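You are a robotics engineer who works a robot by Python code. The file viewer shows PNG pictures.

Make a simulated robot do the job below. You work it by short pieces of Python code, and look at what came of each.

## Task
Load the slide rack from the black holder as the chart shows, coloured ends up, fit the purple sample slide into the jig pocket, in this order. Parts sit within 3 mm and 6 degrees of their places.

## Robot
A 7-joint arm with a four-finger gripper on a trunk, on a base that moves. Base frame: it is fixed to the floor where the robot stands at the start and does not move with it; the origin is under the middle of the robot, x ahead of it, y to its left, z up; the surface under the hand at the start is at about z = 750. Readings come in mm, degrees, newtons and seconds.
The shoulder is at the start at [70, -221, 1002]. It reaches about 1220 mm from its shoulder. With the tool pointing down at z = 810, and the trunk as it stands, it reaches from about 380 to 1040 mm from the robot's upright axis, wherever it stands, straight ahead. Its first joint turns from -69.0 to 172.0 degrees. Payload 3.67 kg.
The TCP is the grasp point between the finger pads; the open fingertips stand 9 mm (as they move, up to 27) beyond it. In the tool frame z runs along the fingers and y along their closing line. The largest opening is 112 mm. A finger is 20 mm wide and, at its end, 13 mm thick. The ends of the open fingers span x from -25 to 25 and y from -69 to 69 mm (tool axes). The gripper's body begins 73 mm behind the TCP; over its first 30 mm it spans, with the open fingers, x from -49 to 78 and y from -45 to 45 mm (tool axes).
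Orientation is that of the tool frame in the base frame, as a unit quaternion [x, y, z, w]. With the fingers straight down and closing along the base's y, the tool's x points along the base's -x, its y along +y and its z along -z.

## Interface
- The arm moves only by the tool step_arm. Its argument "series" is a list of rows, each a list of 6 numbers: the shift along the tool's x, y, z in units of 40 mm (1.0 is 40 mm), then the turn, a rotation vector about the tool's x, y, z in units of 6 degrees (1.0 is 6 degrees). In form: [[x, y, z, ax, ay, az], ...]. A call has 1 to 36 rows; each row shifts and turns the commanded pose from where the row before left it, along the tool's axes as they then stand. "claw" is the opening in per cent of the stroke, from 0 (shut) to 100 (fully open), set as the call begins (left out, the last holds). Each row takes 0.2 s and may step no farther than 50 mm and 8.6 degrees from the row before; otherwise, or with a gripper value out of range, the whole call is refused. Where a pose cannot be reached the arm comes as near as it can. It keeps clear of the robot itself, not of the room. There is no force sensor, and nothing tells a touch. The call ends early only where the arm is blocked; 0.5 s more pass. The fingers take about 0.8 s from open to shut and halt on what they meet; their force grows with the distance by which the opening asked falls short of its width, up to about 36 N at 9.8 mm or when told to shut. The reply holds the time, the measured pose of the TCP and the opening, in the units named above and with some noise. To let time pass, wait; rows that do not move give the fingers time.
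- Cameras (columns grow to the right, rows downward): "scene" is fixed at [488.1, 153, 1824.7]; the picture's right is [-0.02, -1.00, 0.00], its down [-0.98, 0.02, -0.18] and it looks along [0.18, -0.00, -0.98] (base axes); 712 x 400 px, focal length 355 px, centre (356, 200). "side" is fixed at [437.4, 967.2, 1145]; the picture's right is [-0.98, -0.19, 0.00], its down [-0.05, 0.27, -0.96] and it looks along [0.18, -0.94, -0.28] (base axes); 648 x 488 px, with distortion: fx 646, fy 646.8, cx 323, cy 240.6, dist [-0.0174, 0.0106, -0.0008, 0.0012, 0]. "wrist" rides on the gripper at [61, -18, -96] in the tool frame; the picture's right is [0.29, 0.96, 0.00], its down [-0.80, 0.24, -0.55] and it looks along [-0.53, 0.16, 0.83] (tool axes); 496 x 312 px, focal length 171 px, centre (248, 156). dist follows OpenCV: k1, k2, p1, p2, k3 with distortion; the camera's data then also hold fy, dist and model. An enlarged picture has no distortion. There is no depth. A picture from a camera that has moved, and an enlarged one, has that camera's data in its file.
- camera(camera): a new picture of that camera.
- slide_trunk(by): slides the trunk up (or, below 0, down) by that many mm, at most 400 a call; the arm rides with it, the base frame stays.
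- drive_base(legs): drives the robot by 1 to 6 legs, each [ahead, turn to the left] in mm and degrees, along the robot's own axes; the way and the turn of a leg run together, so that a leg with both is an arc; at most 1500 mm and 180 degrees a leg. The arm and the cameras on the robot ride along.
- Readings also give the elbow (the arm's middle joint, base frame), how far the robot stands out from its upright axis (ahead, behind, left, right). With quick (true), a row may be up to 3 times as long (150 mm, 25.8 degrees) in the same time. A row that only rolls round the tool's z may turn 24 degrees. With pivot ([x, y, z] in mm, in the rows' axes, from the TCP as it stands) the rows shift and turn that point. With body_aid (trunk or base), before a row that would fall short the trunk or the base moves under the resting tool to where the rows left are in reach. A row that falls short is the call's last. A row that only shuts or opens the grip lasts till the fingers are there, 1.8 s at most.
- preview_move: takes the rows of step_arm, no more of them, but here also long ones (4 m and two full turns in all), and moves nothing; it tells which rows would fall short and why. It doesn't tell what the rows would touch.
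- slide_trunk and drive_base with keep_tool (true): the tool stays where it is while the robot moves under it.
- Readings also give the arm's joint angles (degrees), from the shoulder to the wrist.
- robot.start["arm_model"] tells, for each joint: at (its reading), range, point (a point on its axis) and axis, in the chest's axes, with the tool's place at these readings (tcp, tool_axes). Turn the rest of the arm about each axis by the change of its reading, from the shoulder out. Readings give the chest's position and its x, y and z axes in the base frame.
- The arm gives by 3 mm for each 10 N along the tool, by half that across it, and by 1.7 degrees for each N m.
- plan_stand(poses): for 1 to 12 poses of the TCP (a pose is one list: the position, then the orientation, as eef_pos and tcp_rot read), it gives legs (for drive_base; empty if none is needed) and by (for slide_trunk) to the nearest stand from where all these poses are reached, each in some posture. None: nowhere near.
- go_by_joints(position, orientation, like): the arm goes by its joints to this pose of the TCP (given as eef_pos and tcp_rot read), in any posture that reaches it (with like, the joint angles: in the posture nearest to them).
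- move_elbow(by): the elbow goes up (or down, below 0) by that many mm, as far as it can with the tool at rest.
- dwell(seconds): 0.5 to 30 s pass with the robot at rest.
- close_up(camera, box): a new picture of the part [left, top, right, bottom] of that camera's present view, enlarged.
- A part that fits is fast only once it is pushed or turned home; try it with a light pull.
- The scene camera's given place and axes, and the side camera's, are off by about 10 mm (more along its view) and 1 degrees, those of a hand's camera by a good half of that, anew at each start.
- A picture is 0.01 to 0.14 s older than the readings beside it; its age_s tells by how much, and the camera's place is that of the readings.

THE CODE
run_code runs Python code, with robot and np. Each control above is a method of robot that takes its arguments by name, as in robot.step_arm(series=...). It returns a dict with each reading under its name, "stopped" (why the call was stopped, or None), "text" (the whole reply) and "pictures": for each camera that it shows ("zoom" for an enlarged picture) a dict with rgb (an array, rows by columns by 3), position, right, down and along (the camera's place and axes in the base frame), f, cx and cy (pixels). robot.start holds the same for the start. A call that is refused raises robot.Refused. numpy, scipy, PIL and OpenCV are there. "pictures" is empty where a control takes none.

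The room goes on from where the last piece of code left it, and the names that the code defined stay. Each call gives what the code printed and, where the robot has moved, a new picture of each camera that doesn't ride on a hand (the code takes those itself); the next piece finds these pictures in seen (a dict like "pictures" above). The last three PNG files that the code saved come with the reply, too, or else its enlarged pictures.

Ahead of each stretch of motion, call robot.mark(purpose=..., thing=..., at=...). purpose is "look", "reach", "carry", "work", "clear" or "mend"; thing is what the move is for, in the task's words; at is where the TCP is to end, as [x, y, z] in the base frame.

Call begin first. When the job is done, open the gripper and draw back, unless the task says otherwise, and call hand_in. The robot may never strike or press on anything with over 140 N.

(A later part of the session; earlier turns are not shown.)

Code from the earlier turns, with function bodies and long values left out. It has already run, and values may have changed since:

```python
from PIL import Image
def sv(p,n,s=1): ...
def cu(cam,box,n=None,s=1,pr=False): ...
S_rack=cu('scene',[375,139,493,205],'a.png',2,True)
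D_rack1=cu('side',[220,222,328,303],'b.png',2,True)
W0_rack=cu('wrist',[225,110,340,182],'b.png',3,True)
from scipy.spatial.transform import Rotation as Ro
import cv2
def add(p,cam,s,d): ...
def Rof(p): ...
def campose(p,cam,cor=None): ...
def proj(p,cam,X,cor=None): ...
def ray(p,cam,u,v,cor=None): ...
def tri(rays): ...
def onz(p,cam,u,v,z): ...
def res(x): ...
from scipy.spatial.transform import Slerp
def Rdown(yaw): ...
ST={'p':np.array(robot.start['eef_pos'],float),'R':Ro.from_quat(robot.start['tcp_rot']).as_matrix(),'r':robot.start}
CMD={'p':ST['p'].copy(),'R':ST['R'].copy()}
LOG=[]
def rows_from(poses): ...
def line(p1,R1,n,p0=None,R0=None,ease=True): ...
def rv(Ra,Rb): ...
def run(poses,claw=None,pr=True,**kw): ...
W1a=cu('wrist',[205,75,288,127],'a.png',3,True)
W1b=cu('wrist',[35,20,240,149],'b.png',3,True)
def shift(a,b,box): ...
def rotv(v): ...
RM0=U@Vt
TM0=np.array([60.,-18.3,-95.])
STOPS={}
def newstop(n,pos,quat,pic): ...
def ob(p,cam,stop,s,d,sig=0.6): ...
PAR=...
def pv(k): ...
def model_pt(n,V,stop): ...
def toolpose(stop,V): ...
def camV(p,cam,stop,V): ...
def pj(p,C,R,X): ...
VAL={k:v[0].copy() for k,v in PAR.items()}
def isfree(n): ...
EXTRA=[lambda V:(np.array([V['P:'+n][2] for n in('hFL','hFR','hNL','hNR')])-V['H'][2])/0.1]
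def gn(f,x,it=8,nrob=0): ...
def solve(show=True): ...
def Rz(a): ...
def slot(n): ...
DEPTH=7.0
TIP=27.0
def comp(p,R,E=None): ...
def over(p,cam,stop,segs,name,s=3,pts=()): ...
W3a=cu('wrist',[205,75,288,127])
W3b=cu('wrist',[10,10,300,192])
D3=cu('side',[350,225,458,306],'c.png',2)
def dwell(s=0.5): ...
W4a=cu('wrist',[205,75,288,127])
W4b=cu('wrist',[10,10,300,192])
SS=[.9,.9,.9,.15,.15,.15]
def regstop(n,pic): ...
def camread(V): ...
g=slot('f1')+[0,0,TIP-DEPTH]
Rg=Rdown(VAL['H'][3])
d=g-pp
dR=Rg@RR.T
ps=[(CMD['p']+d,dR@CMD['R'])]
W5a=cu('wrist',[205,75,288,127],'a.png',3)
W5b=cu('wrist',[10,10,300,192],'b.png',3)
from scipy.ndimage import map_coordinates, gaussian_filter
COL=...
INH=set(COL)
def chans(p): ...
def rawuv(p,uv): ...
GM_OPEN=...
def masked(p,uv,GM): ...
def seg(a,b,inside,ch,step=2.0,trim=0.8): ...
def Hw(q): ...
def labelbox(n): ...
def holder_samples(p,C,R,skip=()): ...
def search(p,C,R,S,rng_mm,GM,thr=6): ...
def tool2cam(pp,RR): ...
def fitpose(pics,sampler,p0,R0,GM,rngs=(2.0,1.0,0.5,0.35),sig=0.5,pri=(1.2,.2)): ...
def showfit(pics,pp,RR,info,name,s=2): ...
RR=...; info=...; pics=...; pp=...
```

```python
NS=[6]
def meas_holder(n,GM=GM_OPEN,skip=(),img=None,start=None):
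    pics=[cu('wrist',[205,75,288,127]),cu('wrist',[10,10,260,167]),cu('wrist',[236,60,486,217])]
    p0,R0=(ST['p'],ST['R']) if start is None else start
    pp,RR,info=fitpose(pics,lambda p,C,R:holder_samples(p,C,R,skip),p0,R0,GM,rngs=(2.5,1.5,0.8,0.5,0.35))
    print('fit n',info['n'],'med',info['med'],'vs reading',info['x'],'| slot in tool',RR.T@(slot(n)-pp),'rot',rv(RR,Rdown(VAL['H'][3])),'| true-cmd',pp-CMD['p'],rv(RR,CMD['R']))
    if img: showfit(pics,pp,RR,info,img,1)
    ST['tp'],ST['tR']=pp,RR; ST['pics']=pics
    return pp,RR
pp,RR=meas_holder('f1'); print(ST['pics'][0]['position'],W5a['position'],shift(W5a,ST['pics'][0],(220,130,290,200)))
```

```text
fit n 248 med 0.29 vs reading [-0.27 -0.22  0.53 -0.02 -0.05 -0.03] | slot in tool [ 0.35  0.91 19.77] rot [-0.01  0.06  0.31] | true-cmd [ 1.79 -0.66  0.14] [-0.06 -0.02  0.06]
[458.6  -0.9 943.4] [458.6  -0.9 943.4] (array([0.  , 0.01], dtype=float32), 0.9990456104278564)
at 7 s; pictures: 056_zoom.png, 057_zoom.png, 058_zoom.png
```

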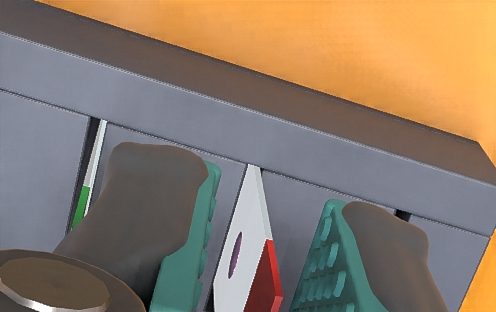

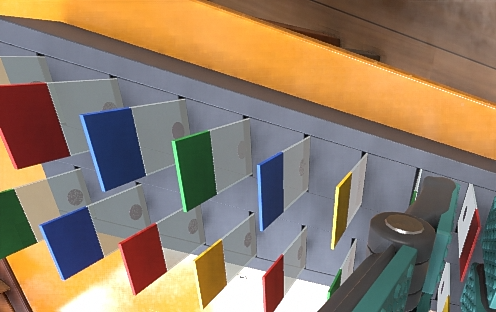

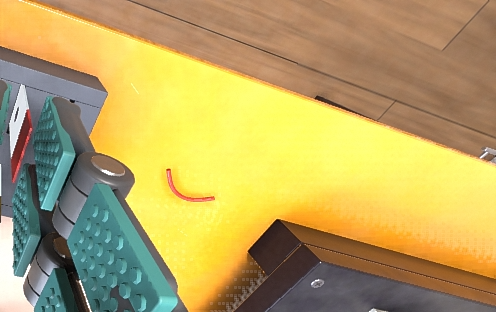

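```python
r=run([(CMD['p']+CMD['R']@[0,0.5,0],CMD['R']),(CMD['p']+CMD['R']@[0,0.5,0],CMD['R'])],claw=0)
GM_SHUT=[np.array([(226,102),(228,98),(280,104),(282,134),(300,137),(306,146),(304,158),(342,230),(375,232),(400,262),(430,312),(0,312),(0,275),(60,232),(95,200),(146,187),(198,134),(200,118),(216,114)],np.float32)]
INH.discard('f1')
pp,RR=meas_holder('f1',GM_SHUT); sv(ST['pics'][0],'a.png',3)
D6=cu('side',[350,225,458,306],'c.png',2)
w=cu('wrist',[190,80,310,205],'b.png',3)
```

```text
t 7.3 pos [520.6  -1.  847.6] err [ 1.6  -0.51 -0.09] rot err [0.1  0.13 0.09] gap 1.3 stopped None
fit n 232 med 0.29 vs reading [-0.68 -0.02  0.03 -0.08 -0.05 -0.03] | slot in tool [-0.55  0.54 19.57] rot [0.07 0.16 0.3 ] | true-cmd [ 0.92 -0.53 -0.06] [0.01 0.08 0.05]
at 7 s; pictures: scene, side, a.png, c.png, b.png
```

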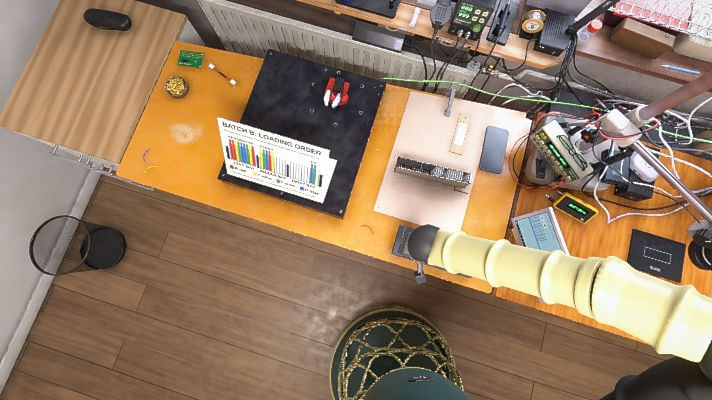

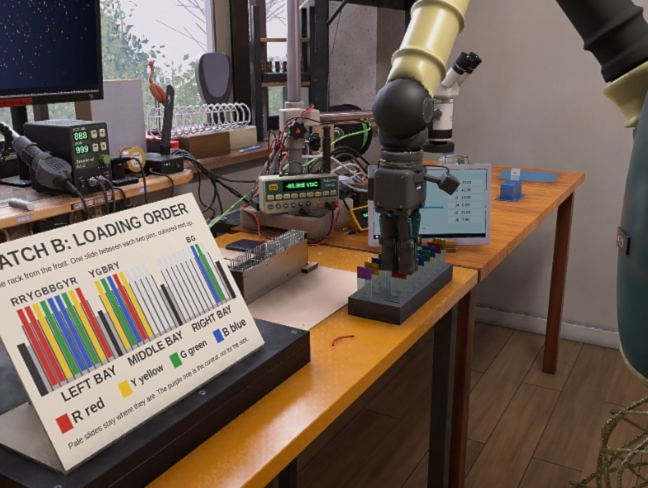

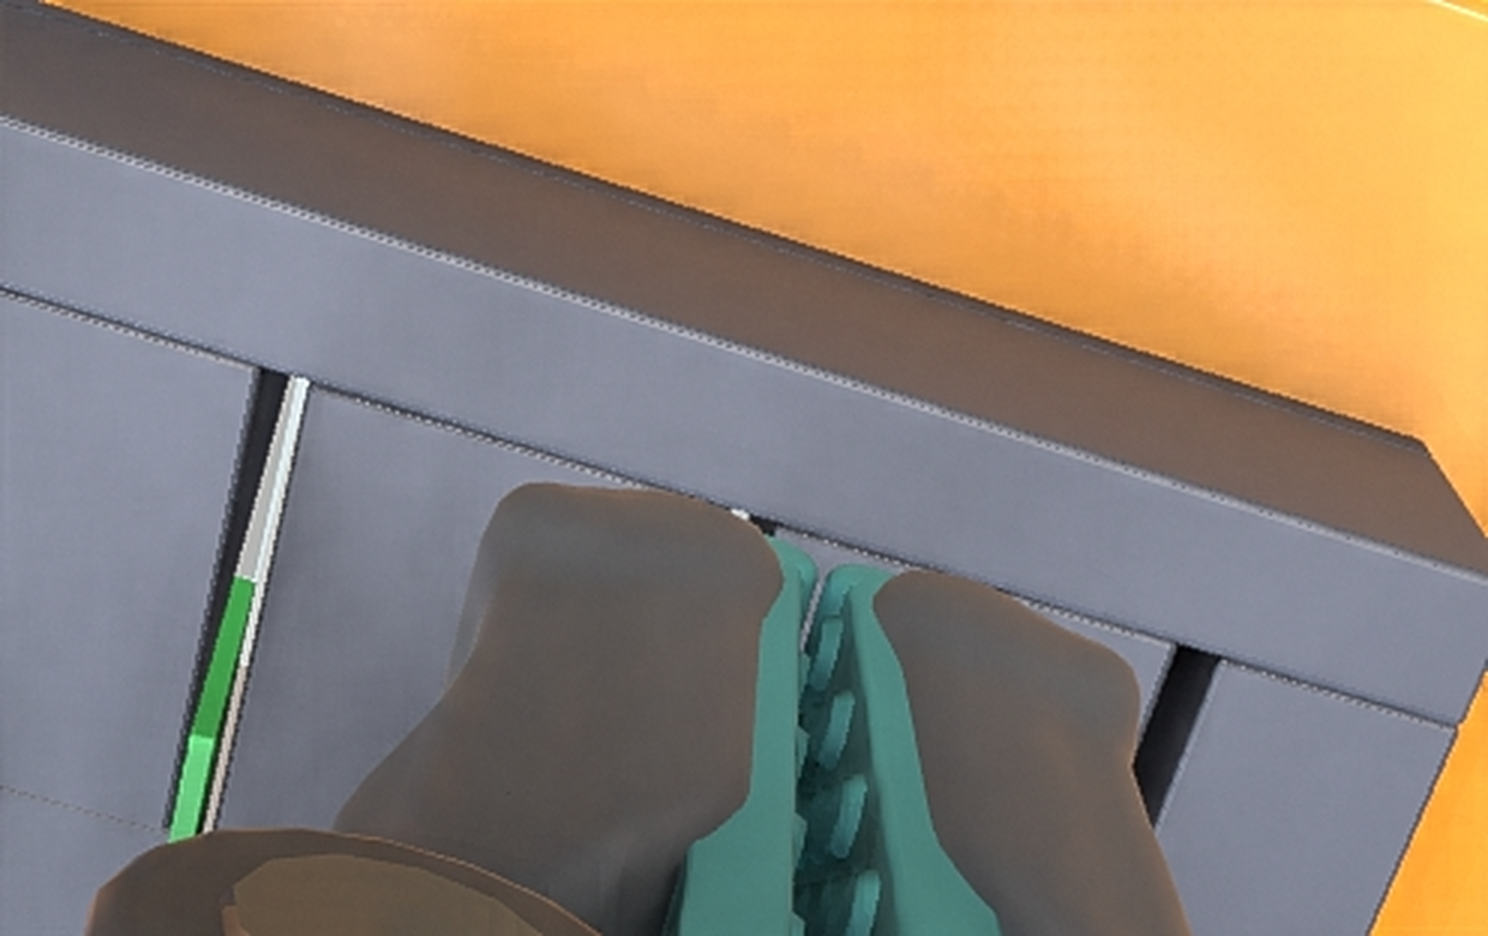

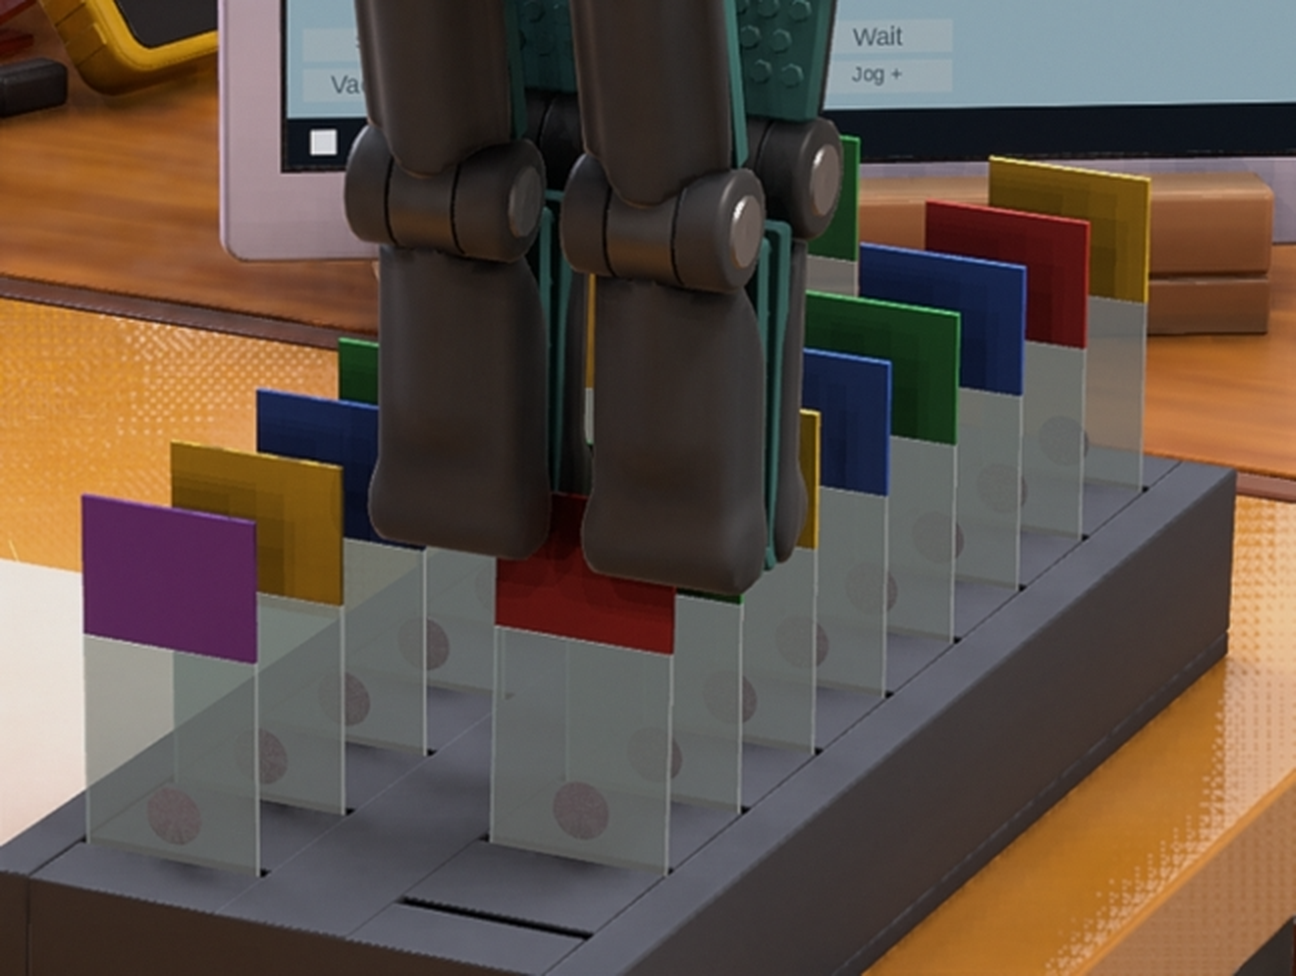

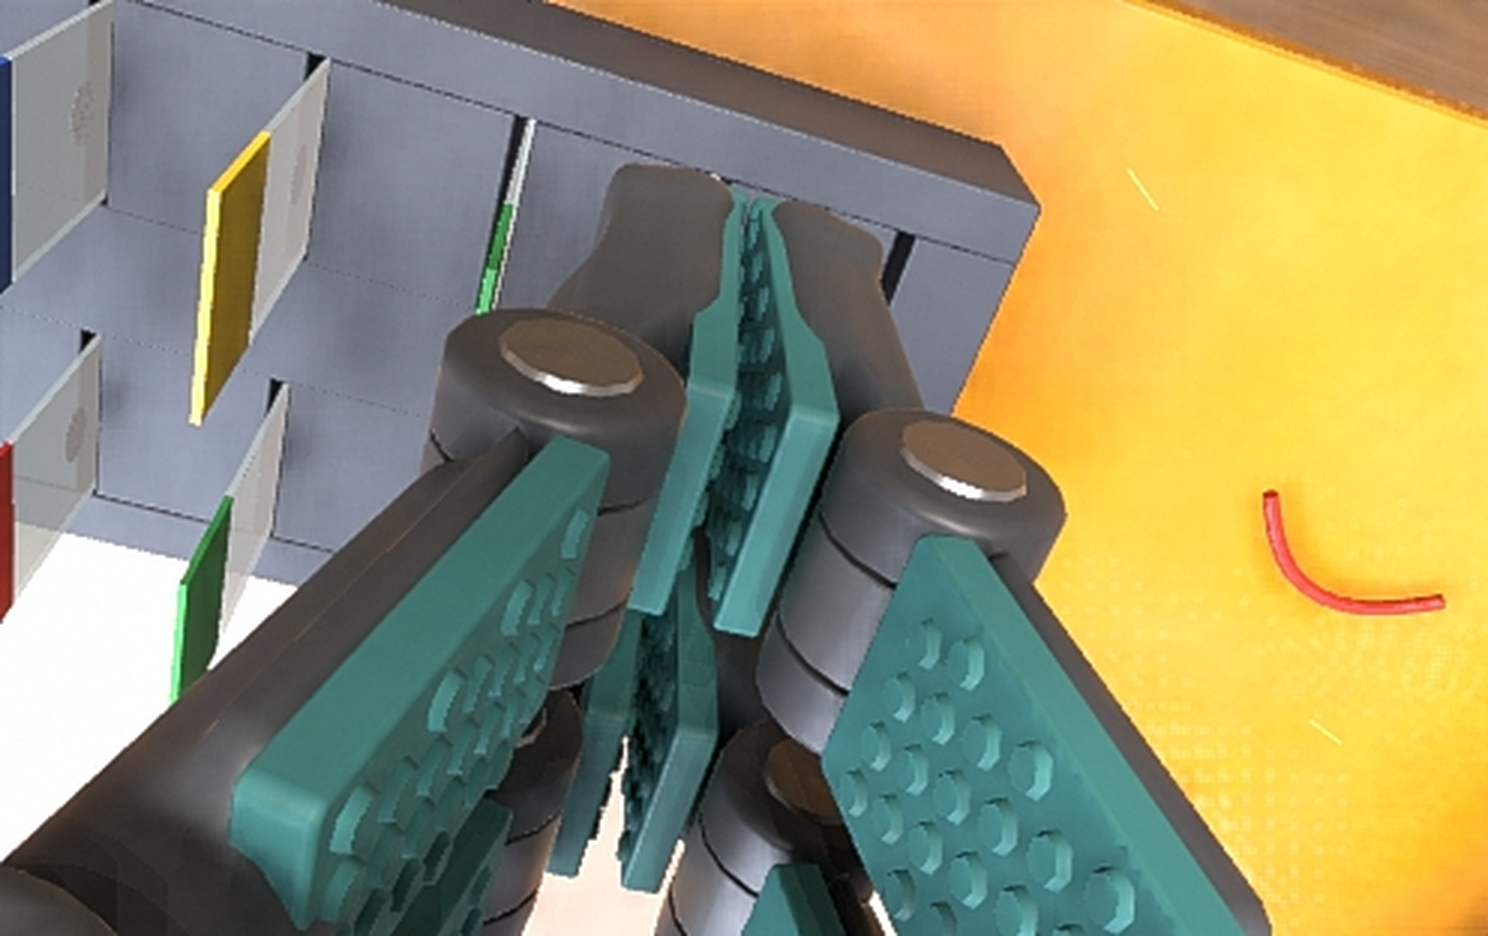

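```python
def pinw(i,back=False):
    return model_pt(('pb' if back else 'pf')+str(i),VAL,0)
def rslot(i):  # between pins i and i+1, at back pin top height
    a=(pinw(i)+pinw(i+1)+pinw(i,1)+pinw(i+1,1))/4; a[2]=VAL['K'][2]; return a
def smooth_path(pts,rad):
    pts=[np.asarray(p,float) for p in pts]; out=[pts[0]]
    for k in range(1,len(pts)-1):
        a,b,c=pts[k-1],pts[k],pts[k+1]; r1,r2=rad[k-1]
        u=b+(a-b)/np.linalg.norm(a-b)*min(r1,np.linalg.norm(a-b)*(0.98 if k==1 else 0.49)); v=b+(c-b)/np.linalg.norm(c-b)*min(r2,np.linalg.norm(c-b)*(0.98 if k==len(pts)-2 else 0.49))
        for t in np.linspace(0,1,15): out.append((1-t)**2*u+2*t*(1-t)*b+t*t*v)
    out.append(pts[-1]); return np.array(out)
def timed(path,R1,v0=6,v1=3,vmax=42,a0=7,a1=7,rspan=(0,1),R0=None):
    R0=CMD['R'] if R0 is None else R0
    s=np.r_[0,np.cumsum(np.linalg.norm(np.diff(path,axis=0),axis=1))]; L=s[-1]; ss=np.linspace(0,L,600)
    v=np.minimum(vmax,np.minimum(np.sqrt(v0**2+2*a0*ss),np.sqrt(v1**2+2*a1*(L-ss)))); tt=np.r_[0,np.cumsum(np.diff(ss)/((v[1:]+v[:-1])/2))]
    n=int(np.ceil(tt[-1])); q=np.interp(np.arange(1,n+1)/n*tt[-1],tt,ss); sl=Slerp([0,1],Ro.from_matrix([R0,R1]))
    a,b=rspan; a=a if a>1 else a*L; b=b*L if 0<b<=1 else L+b
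    fr=np.clip((q-a)/(b-a),0,1); fr=fr*fr*(3-2*fr)
    return [(np.array([np.interp(k,s,path[:,j]) for j in range(3)]),sl(f).as_matrix()) for k,f in zip(q,fr)]
HOLD={'z':19.6,'x':-0.4}
tg=rslot(0)+[0,0,1.2+6+75+HOLD['z']]; Rr=Rdown(VAL['K'][3]); print(tg)
E={'p':np.array([0.8,0,0]),'r':np.zeros(3)}
p1,R1=comp(tg,Rr,E)
path=smooth_path([CMD['p'],[*CMD['p'][:2],952],p1+[0,0,14],p1],[(28,40),(40,12)])
ps=timed(path,R1,rspan=(60,-20)); print(len(ps),np.array([p for p,_ in ps]))
print(robot.preview_move(series=rows_from(ps))['text'])
robot.mark(purpose='carry',thing='red slide',at=[float(v) for v in rslot(0)+[0,0,30]])
r=run(ps+[ps[-1]])
K1a=cu('wrist',[205,65,288,117],'a.png',3); regstop('k1',K1a)
K1b=cu('wrist',[70,20,300,165],'b.png',3)
K1d=cu('side',[200,195,308,276],'c.png',2)
```

```text
[780.07  10.67 930.25]
14 [[519.    -0.49 856.58]
 [519.    -0.49 871.83]
 [519.    -0.49 893.42]
 [519.    -0.49 921.37]
 [535.86   0.24 948.04]
 [575.03   1.92 950.33]
 [614.99   3.63 949.14]
 [654.94   5.34 947.95]
 [692.61   6.96 946.83]
 [724.01   8.3  945.9 ]
 [749.06   9.38 944.94]
 [767.52  10.17 942.06]
 [778.05  10.62 936.03]
 [779.27  10.67 930.25]]
every row is in reach
t 10.5 pos [780.9   9.4 929.1] err [ 1.63 -1.27 -1.15] rot err [ 0.11 -0.02 -0.12] gap 1.3 stopped None
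at 11 s; pictures: scene, side, a.png, b.png, c.png
```

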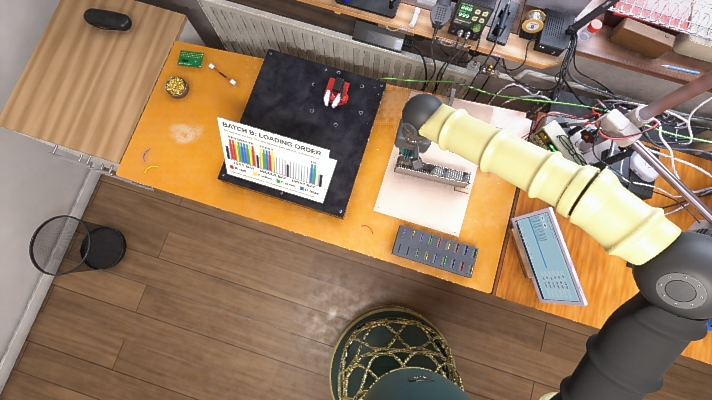

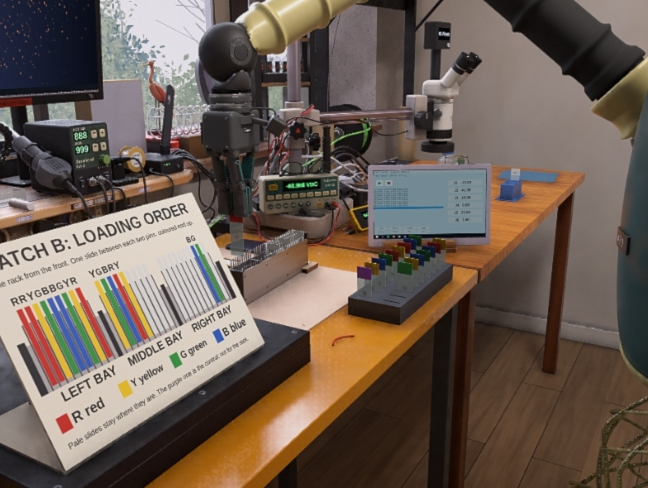

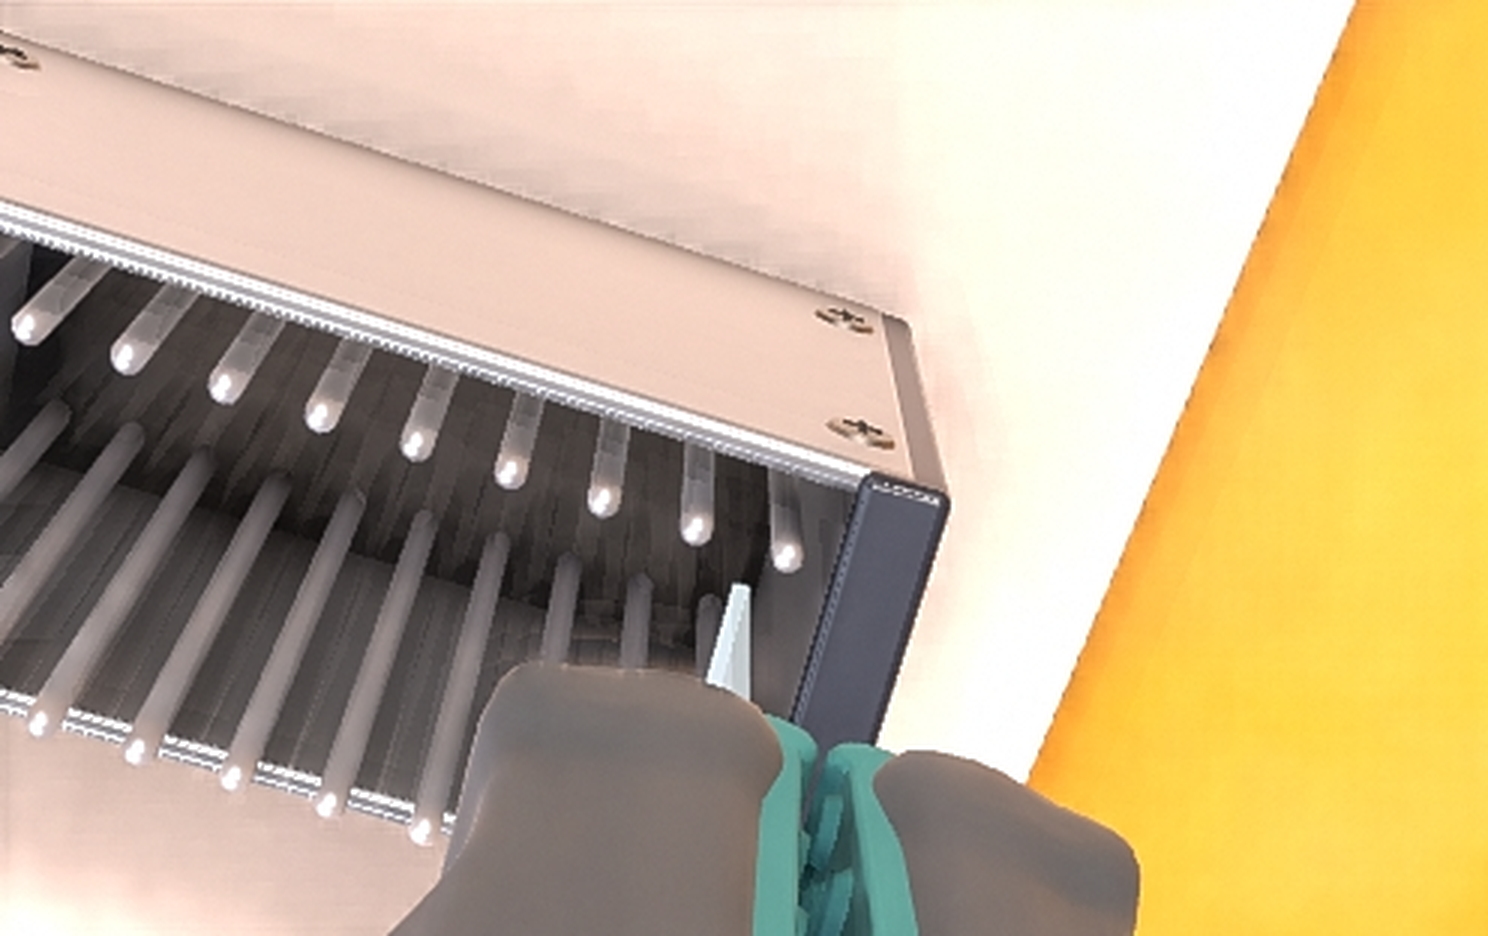

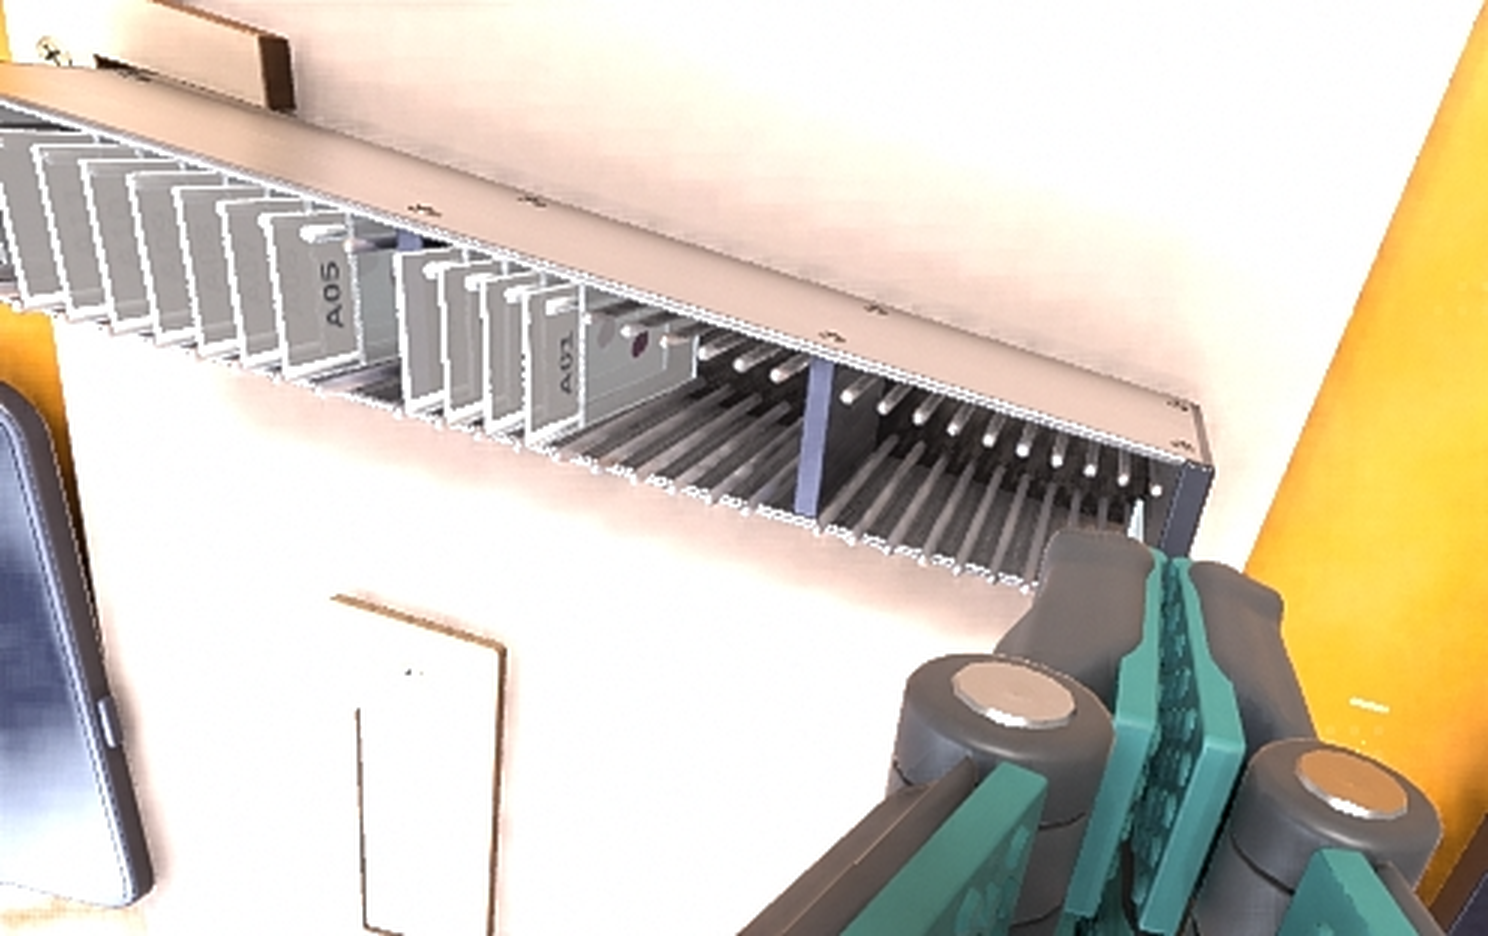

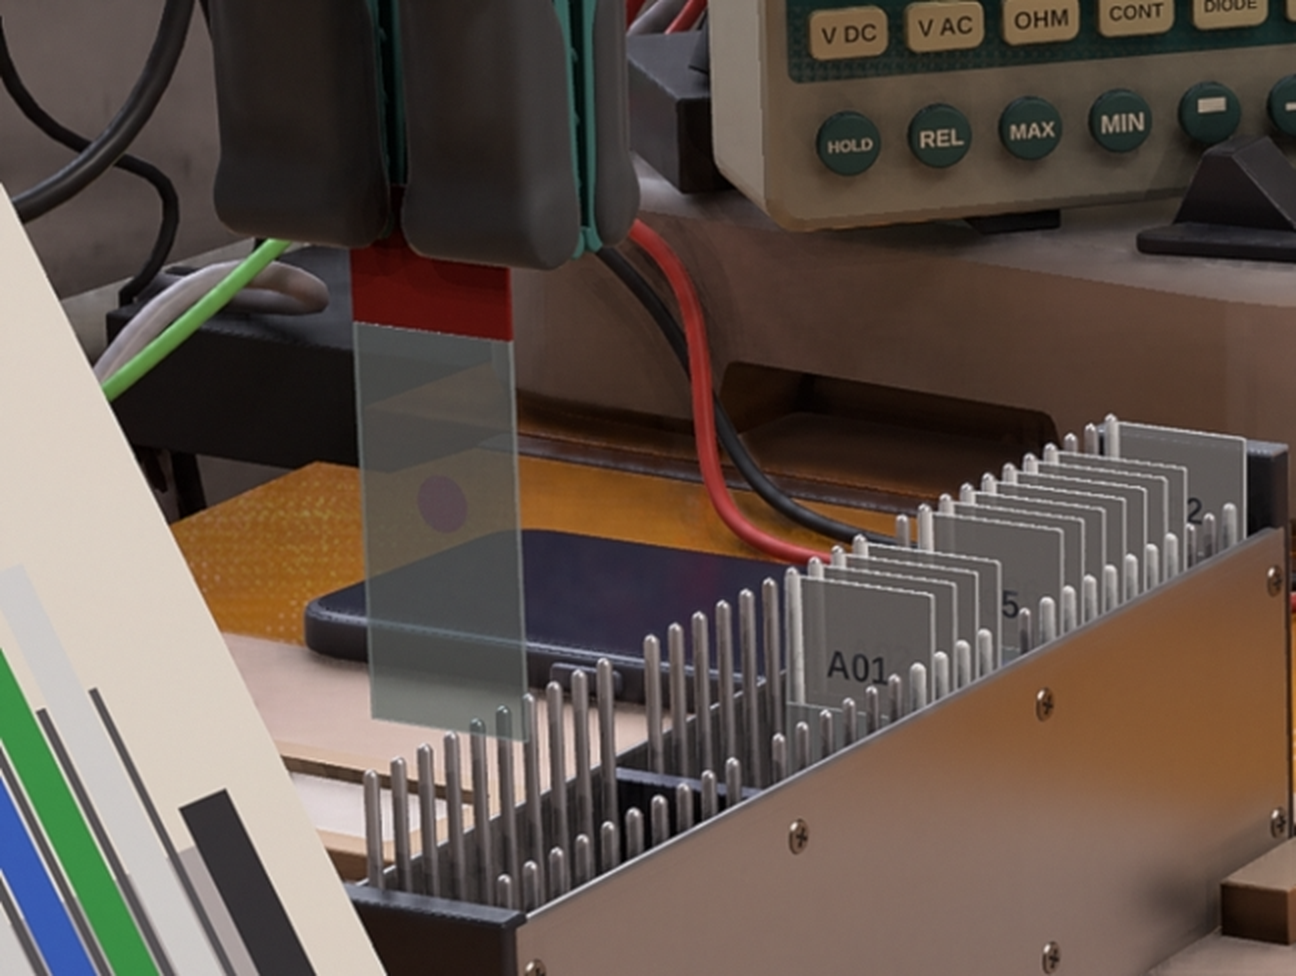

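```python
C,R=camV(K1a,'wrist','k1',VAL)
for i in range(10): print(i,pj(K1a,C,R,pinw(i))*3,pj(K1a,C,R,pinw(i,1))*3)
C,R=camV(K1d,'side','k1',VAL)
for i in (10,14,15,19,20,21,27,28,29,30): print(i,pj(K1d,C,R,pinw(i))*2,pj(K1d,C,R,pinw(i,1))*2)
K1c=cu('wrist',[120,45,210,102],'a.png',3)
K1e=cu('wrist',[45,25,135,82],'b.png',3)
S1=cu('scene',[410,145,490,190]); K1s=S1
im=Image.fromarray(K1d['rgb']).crop((430,190,648,354)).resize((218*6,164*6),Image.BICUBIC); im.save('c.png')
```

```text
0 [796.99 528.23] [711.03 879.32]
1 [704.73 500.33] [618.82 853.36]
2 [611.52 472.15] [525.67 827.14]
3 [517.35 443.67] [431.56 800.64]
4 [422.19 414.89] [336.47 773.87]
5 [326.03 385.81] [240.4  746.83]
6 [228.86 356.43] [143.31 719.49]
7 [130.66 326.74] [ 45.21 691.88]
8 [ 31.42 296.73] [-53.94 663.96]
9 [-68.88 266.39] [-154.14  635.76]
10 [777.84 738.67] [651.23 640.6 ]
14 [870.91 690.83] [746.29 594.91]
15 [893.61 679.17] [769.48 583.77]
19 [982.24 633.61] [860.03 540.25]
20 [1024.9   611.68] [903.62 519.3 ]
21 [1046.13  600.77] [925.31 508.87]
27 [1169.43  537.39] [1051.33  448.31]
28 [1189.33  527.17] [1071.67  438.53]
29 [1209.04  517.03] [1091.82  428.85]
30 [1228.58  506.99] [1111.79  419.25]
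at 11 s; pictures: a.png, b.png, c.png
```

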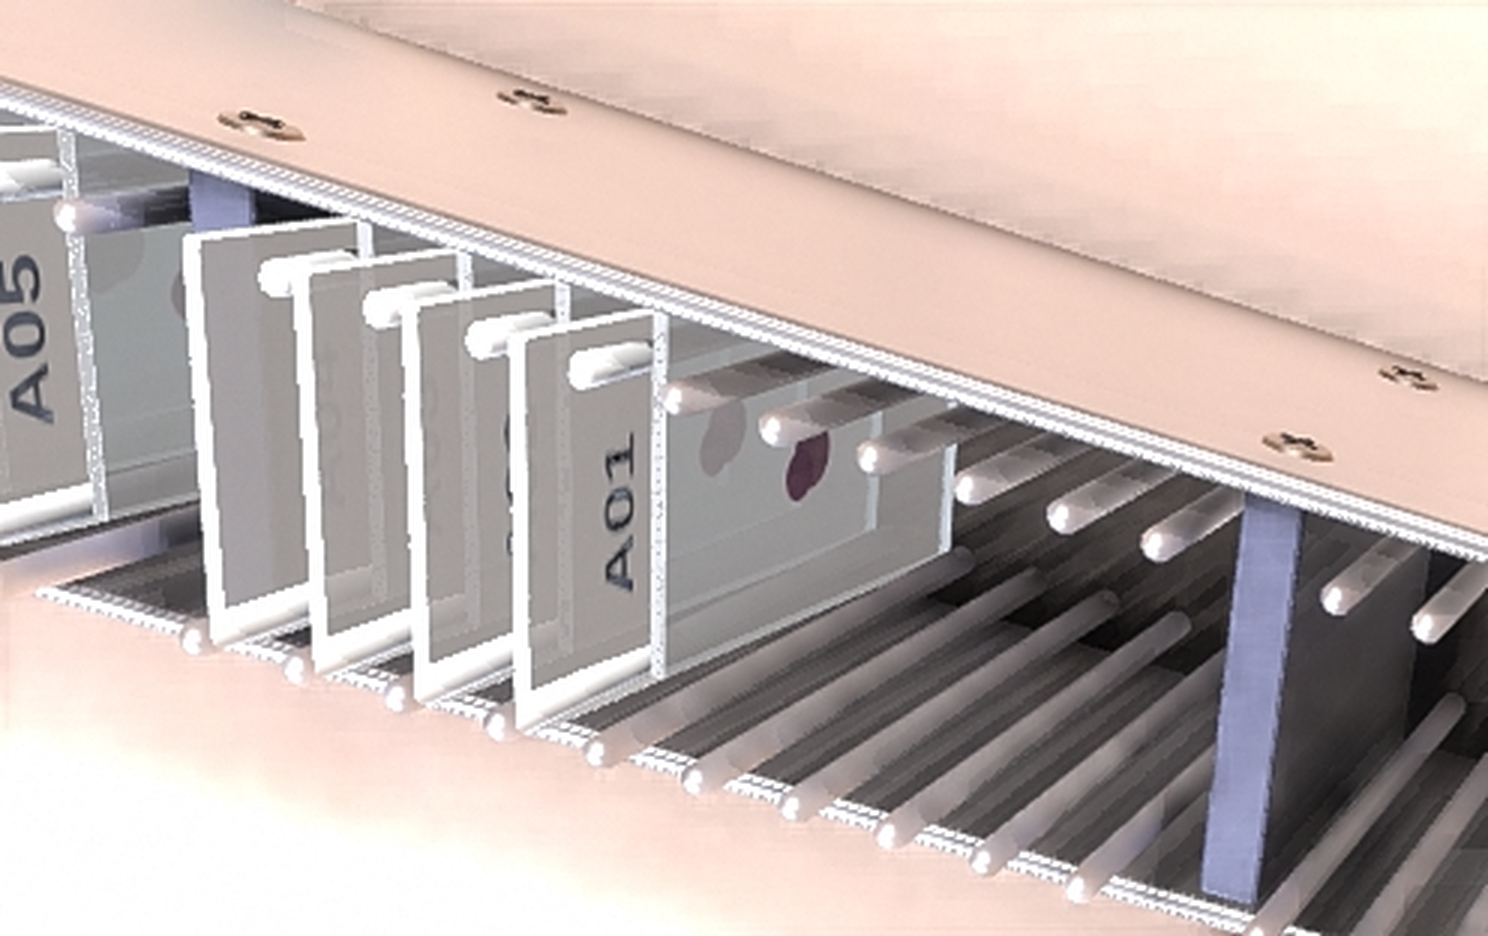

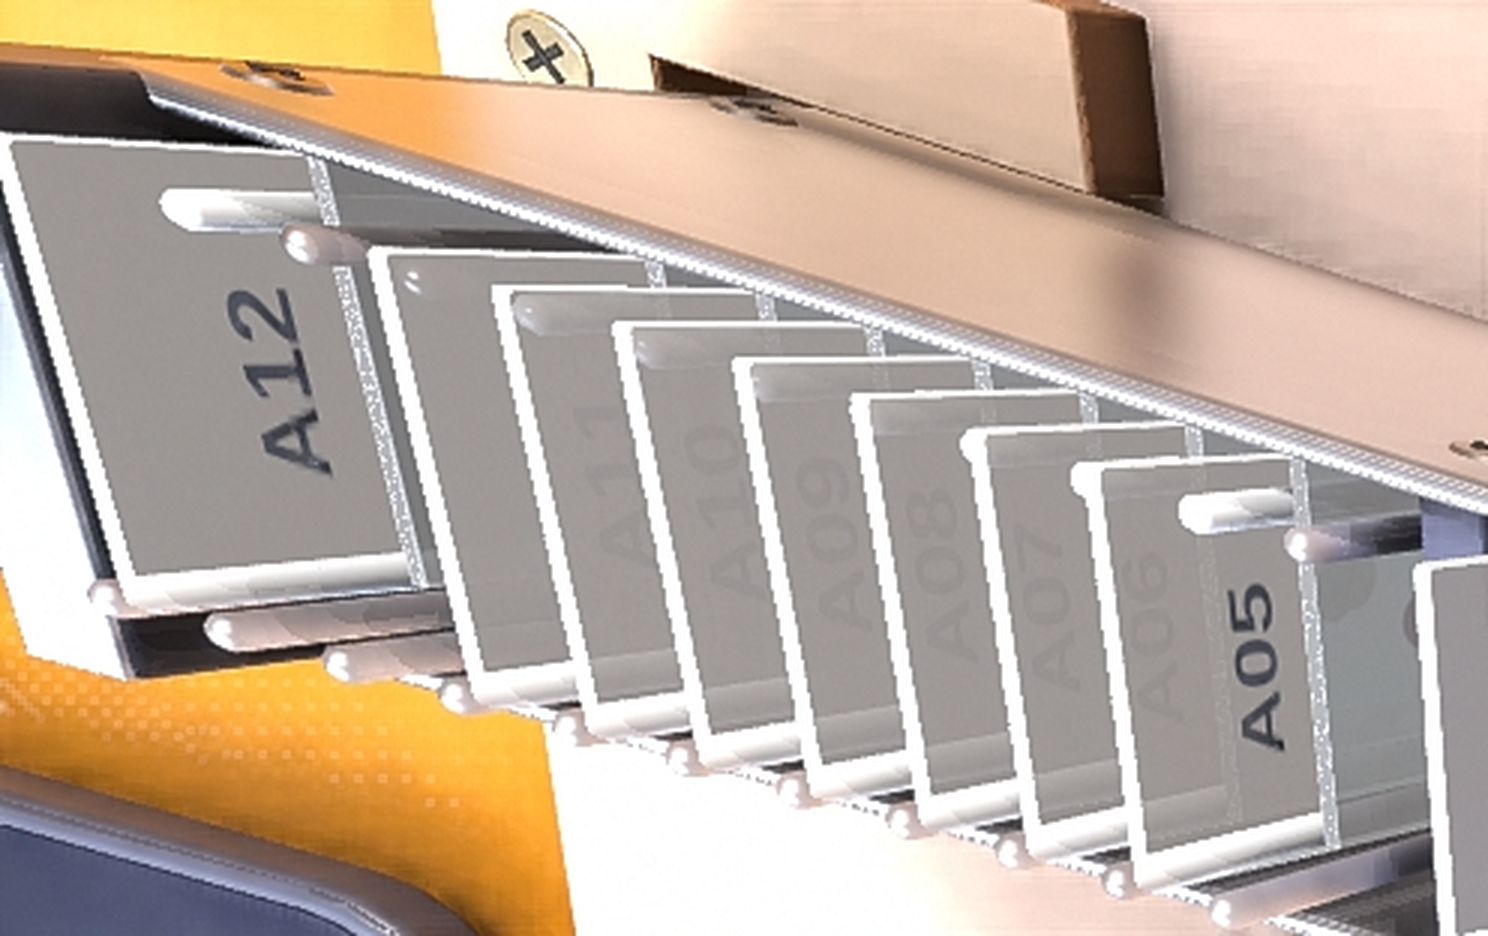

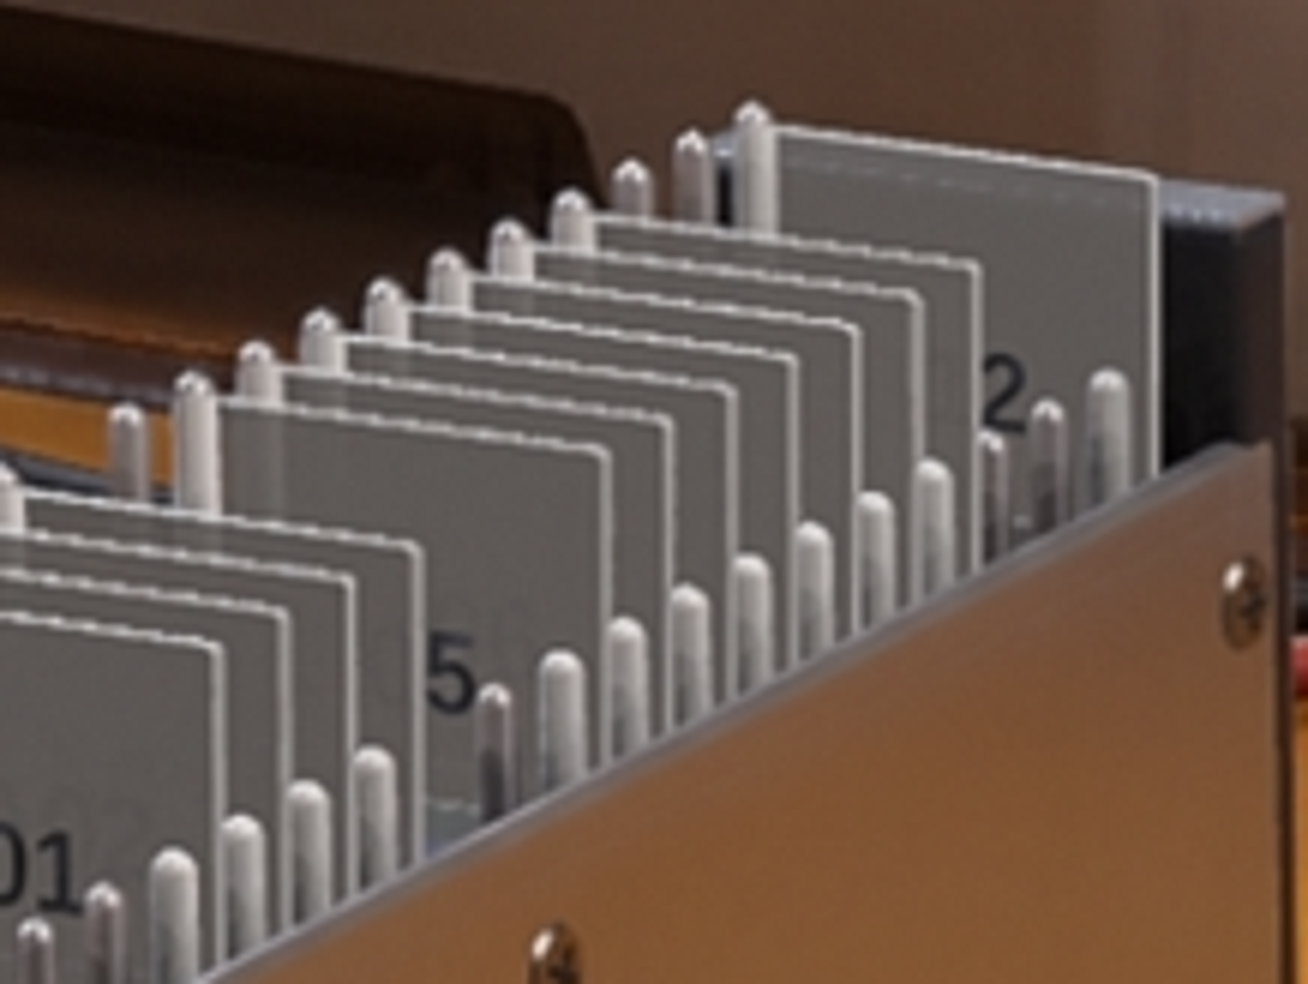

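```python
ob(K1a,'wrist','k1',3,{'pf0':(787,554),'pf1':(696,527),'pf2':(604,499),'pf3':(511,471),'pf4':(416,443),'pf5':(320,415),'pf6':(224,386),'pf7':(126,357),'pf8':(27,328),'pb3':(423,829),'pb4':(328,802),'pb5':(232,774),'pb6':(136,748),'pb7':(39,720),'T:sl1N':(742,586)},0.5)
ob(K1a,'wrist','k1',3,{'st0':(861,428),'sb0':(845,315)},1.2)
ob(K1c,'wrist','k1',3,{'pf8':(1429,626),'pf9':(1339,598),'pf10':(1158,543),'pf11':(1065,516),'pf12':(970,487),'pf13':(874,457),'pf14':(778,428),'pf15':(681,398),'pf20':(69,215),'pb10':(1080,888),'pb11':(986,860),'pb12':(892,833),'pb13':(795,806),'pb14':(697,778),'pb15':(598,751),'pb16':(499,724),'pb17':(399,695),'pb18':(298,667),'pb19':(196,639)},0.5)
ob(K1c,'wrist','k1',3,{'st1':(1298,442),'sb1':(1408,372),'st2':(261,120),'sb2':(531,97)},1.2)
ob(K1e,'wrist','k1',3,{'pf20':(1299,545),'pf29':(299,244),'pb20':(1226,912),'pb21':(1120,881),'pb22':(1012,852),'pb23':(903,821),'pb24':(794,790),'pb25':(683,759),'pb26':(570,728),'pb27':(457,697),'pb28':(342,664),'pb29':(224,632),'pb30':(105,598),'Lscrew':(546,55)},0.7)
ob(K1d,'side','k1',1,{k:(430+u/6,190+v/6) for k,(u,v) in {'pb20':(127,420),'pb28':(632,176),'pb29':(693,146),'pf20':(495,700),'pf29':(1047,416)}.items()},0.6)
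ob(K1d,'side','k1',2,{'T:sl1N':(527,742),'T:sl1F':(372,718),'T:lb1N':(513,341),'T:lb1F':(353,322),'pb0':(371,777),'pf0':(503,882),'pb9':(603,665),'pf9':(732,764)},0.6)
ob(K1b,'wrist','k1',3,{'Jn':(414,673)},1.0)
for k,q,sg in(('T:sl1N',(12,0,95),[5,5,5]),('T:sl1F',(-13,0,95),[5,5,5]),('T:lb1N',(12,0,40),[5,.1,5]),('T:lb1F',(-13,0,40),[5,.1,5])): PAR[k]=(np.array(q,float),sg); VAL[k]=np.array(q,float)
EXTRA.append(lambda V:(V['T:sl1N'][1]-V['T:sl1F'][1])/0.1)
PAR['Kd']=(np.array([6.4,10.4,12,70.2,140.4]),[.05,2,2,3,5])
del STOPS['s5'],PAR['S:s5']
solve('all')
pp,RR=toolpose('k1',VAL); Rk=Rz(VAL['K'][3])
for k in('T:sl1N','T:sl1F','T:lb1N','T:lb1F'): print(k,Rk.T@(pp+RR@VAL[k]-rslot(0)))
print('true-cmd',pp-CMD['p'],rv(RR,CMD['R']))
```

```text
rms 0.638254129100771
scene [-2.68  1.49 -8.89 -0.22  0.2   0.32] [2.32 2.45 1.19 0.13 0.13 0.11]
side [-2.81 -2.87  9.24 -0.06 -0.93  0.31] [1.99 0.92 1.11 0.04 0.11 0.06]
mount [ 1.08  4.56 -3.39 -0.14  0.16  0.35] [0.68 0.16 0.46 0.09 0.08 0.1 ]
H [529.07  24.01 778.73 -18.43] [0.73 0.43 0.59 0.11]
Hd [26.   45.94 13.48  1.38 49.15  3.14 -0.24 12.42] [0.01 0.05 0.04 0.02 0.1  0.05 0.08 0.02]
K [781.48  13.48 828.1  -15.26] [0.76 0.58 0.65 0.11]
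Kd [  6.4   10.46  12.09  69.85 139.92] [0.01 0.03 0.08 0.11 0.21]
T:padpi [ 24.45   8.54 -18.37] [0.71 0.1  0.74]
T:padpo [ 24.47  11.73 -18.09] [0.71 0.11 0.74]
T:tip [24.34  7.07 26.61] [0.64 0.11 0.39]
T:cap [ 25.97  19.89 -22.11] [0.66 0.1  0.46]
T:base [ 25.9   28.41 -77.14] [0.98 0.53 0.64]
S:s0 [ 0.81 -0.53 -0.43  0.1   0.07 -0.07] [0.56 0.5  0.52 0.08 0.09 0.07]
S:s1 [ 0.78  0.49 -0.59 -0.06  0.    0.01] [0.38 0.39 0.39 0.07 0.07 0.06]
S:s2 [ 0.53  0.32 -0.48 -0.09 -0.08 -0.01] [0.41 0.4  0.48 0.09 0.1  0.09]
P:bscrewFR [ 572.91 -151.26  753.33] [0.9  0.67 1.95]
P:st0 [765.79  21.42 804.53] [0.77 0.6  0.66]
P:st1 [748.06 -43.43 804.52] [0.78 0.58 0.66]
P:st2 [ 729.66 -110.94  804.51] [0.8  0.57 0.66]
P:st3 [ 710.76 -180.96  804.52] [0.85 0.61 0.66]
P:sb0 [765.82  21.41 764.54] [0.78 0.61 0.67]
P:sb1 [748.12 -43.48 764.52] [0.79 0.59 0.67]
P:sb2 [ 729.78 -110.93  764.51] [0.81 0.59 0.67]
P:sb3 [ 710.7  -180.79  764.53] [0.87 0.63 0.68]
P:Lscrew [ 707.65 -196.81  761.84] [0.86 0.61 0.73]
P:Jn [ 836.19 -175.19  758.  ] [1.05 0.82 1.32]
P:hNL [513.21  45.92 778.67] [0.73 0.45 0.6 ]
P:hNR [ 437.65 -181.15  778.73] [0.82 0.53 0.6 ]
P:hFL [598.18  17.57 778.74] [0.75 0.56 0.6 ]
P:hFR [ 522.48 -209.53  778.74] [0.89 0.58 0.6 ]
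S:s3 [-0.33 -0.27  0.5  -0.02 -0.03 -0.01] [0.38 0.39 0.39 0.07 0.08 0.07]
S:s4 [-0.42 -0.22  0.6   0.05  0.    0.01] [0.38 0.39 0.39 0.07 0.08 0.07]
nom [-0.36 -0.05  0.15  0.05  0.02 -0.03] [0.54 0.54 0.53 0.08 0.07 0.07]
S:k1 [-1.24  0.28  0.26  0.01  0.08 -0.02] [0.44 0.53 0.48 0.08 0.09 0.07]
T:sl1N [11.56  0.17 94.48] [0.67 0.16 0.56]
T:sl1F [-13.3    0.17  94.38] [0.71 0.19 0.57]
T:lb1N [12.36 -0.   38.94] [0.71 0.1  0.57]
T:lb1F [-13.18  -0.    39.03] [0.71 0.1  0.57]
T:sl1N [-12.47  -0.59   6.79]
T:sl1F [12.38 -0.61  6.85]
T:lb1N [-13.18  -0.86  62.34]
T:lb1F [12.36 -0.88 62.2 ]
true-cmd [ 0.39 -1.   -0.9 ] [ 0.13  0.06 -0.14]
at 11 s; pictures: none, as the robot has not moved
```

```python
def rayV(p,cam,stop,u,v,s):
    C,R=camV(p,cam,stop,VAL); d=R@np.array([(u/s-p['cx'])/p['f'],(v/s-p['cy'])/p['f'],1]); return C,d/np.linalg.norm(d)
def Kl(X): return Rz(VAL['K'][3]).T@(np.asarray(X)-VAL['K'][:3])
def Kw(q): return VAL['K'][:3]+Rz(VAL['K'][3])@np.asarray(q,float)
def onplane(r,ax,val):
    C,d=r; c=Kl(C); e=Rz(VAL['K'][3]).T@d; return c+e*(val-c[ax])/e[ax]
a=Kl(tri([rayV(K1c,'wrist','k1',515,335,3),rayV(K1d,'side','k1',934,594,2)])); print('A01 top near',a)
print('A01 top far',onplane(rayV(K1c,'wrist','k1',521,730,3),2,a[2]))
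print('A01 bottom far',onplane(rayV(K1c,'wrist','k1',950,552,3),0,12.5))
for u,v in((1466,703),(1190,622),(1117,600),(972,560)): print('back pin foot',onplane(rayV(K1c,'wrist','k1',u,v,3),0,10.5))
a=Kl(tri([rayV(K1e,'wrist','k1',1068,10,3),rayV(D_rack1,'side','s0',1048,568,2)])); print('L top',a, onplane(rayV(D_rack1,'side','s0',1048,620,2),1,a[1]))
print('plate top corner',Kl(tri([rayV(K1a,'wrist','k1',868,473,3),rayV(K1d,'side','k1',530,916,2)])))
for nm,(u,v) in{'plate inner edge':(420,365),'plate outer edge':(420,338),'back plate inner':(300,770),'back plate outer':(300,795)}.items(): print(nm,onplane(rayV(K1a,'wrist','k1',u,v,3),2,-18.2))
print('plate bottom',onplane(rayV(K1a,'wrist','k1',420,160,3),0,-16))
print('right block top',Kl(tri([rayV(W0_rack,'wrist','s0',385,360,3),rayV(K1d,'side','k1',1287,447,2),rayV(S_rack,'scene','s0',1160,533,2)])))
for u,v in((1246,495),(1304,512),(1202,888),(1255,903)): print('divider',onplane(rayV(K1c,'wrist','k1',u,v,3),2,-18.2))
```

```text
A01 top near [ -14.5  -106.88    0.25]
A01 top far [  10.36 -106.82    0.25]
A01 bottom far [  12.5  -105.27  -81.92]
back pin foot [ 10.5  -56.51 -75.14]
back pin foot [ 10.5  -81.72 -74.78]
back pin foot [ 10.5  -88.3  -74.87]
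back pin foot [  10.5  -100.84  -73.86]
L top [ -29.94 -184.86  -67.01] [ -29.93 -184.86  -75.52]
plate top corner [-16.68   3.75 -14.89]
plate inner edge [-13.9  -26.64 -18.2 ]
plate outer edge [-15.56 -27.02 -18.2 ]
back plate inner [ 15.33 -28.82 -18.2 ]
back plate outer [ 17.13 -28.45 -18.2 ]
plate bottom [-16.   -32.65 -80.15]
right block top [ -16.54 -212.47   -3.06]
divider [-13.99 -65.72 -18.2 ]
divider [-14.03 -61.64 -18.2 ]
divider [ 14.52 -65.64 -18.2 ]
divider [ 14.52 -61.64 -18.2 ]
at 11 s; pictures: none, as the robot has not moved
```

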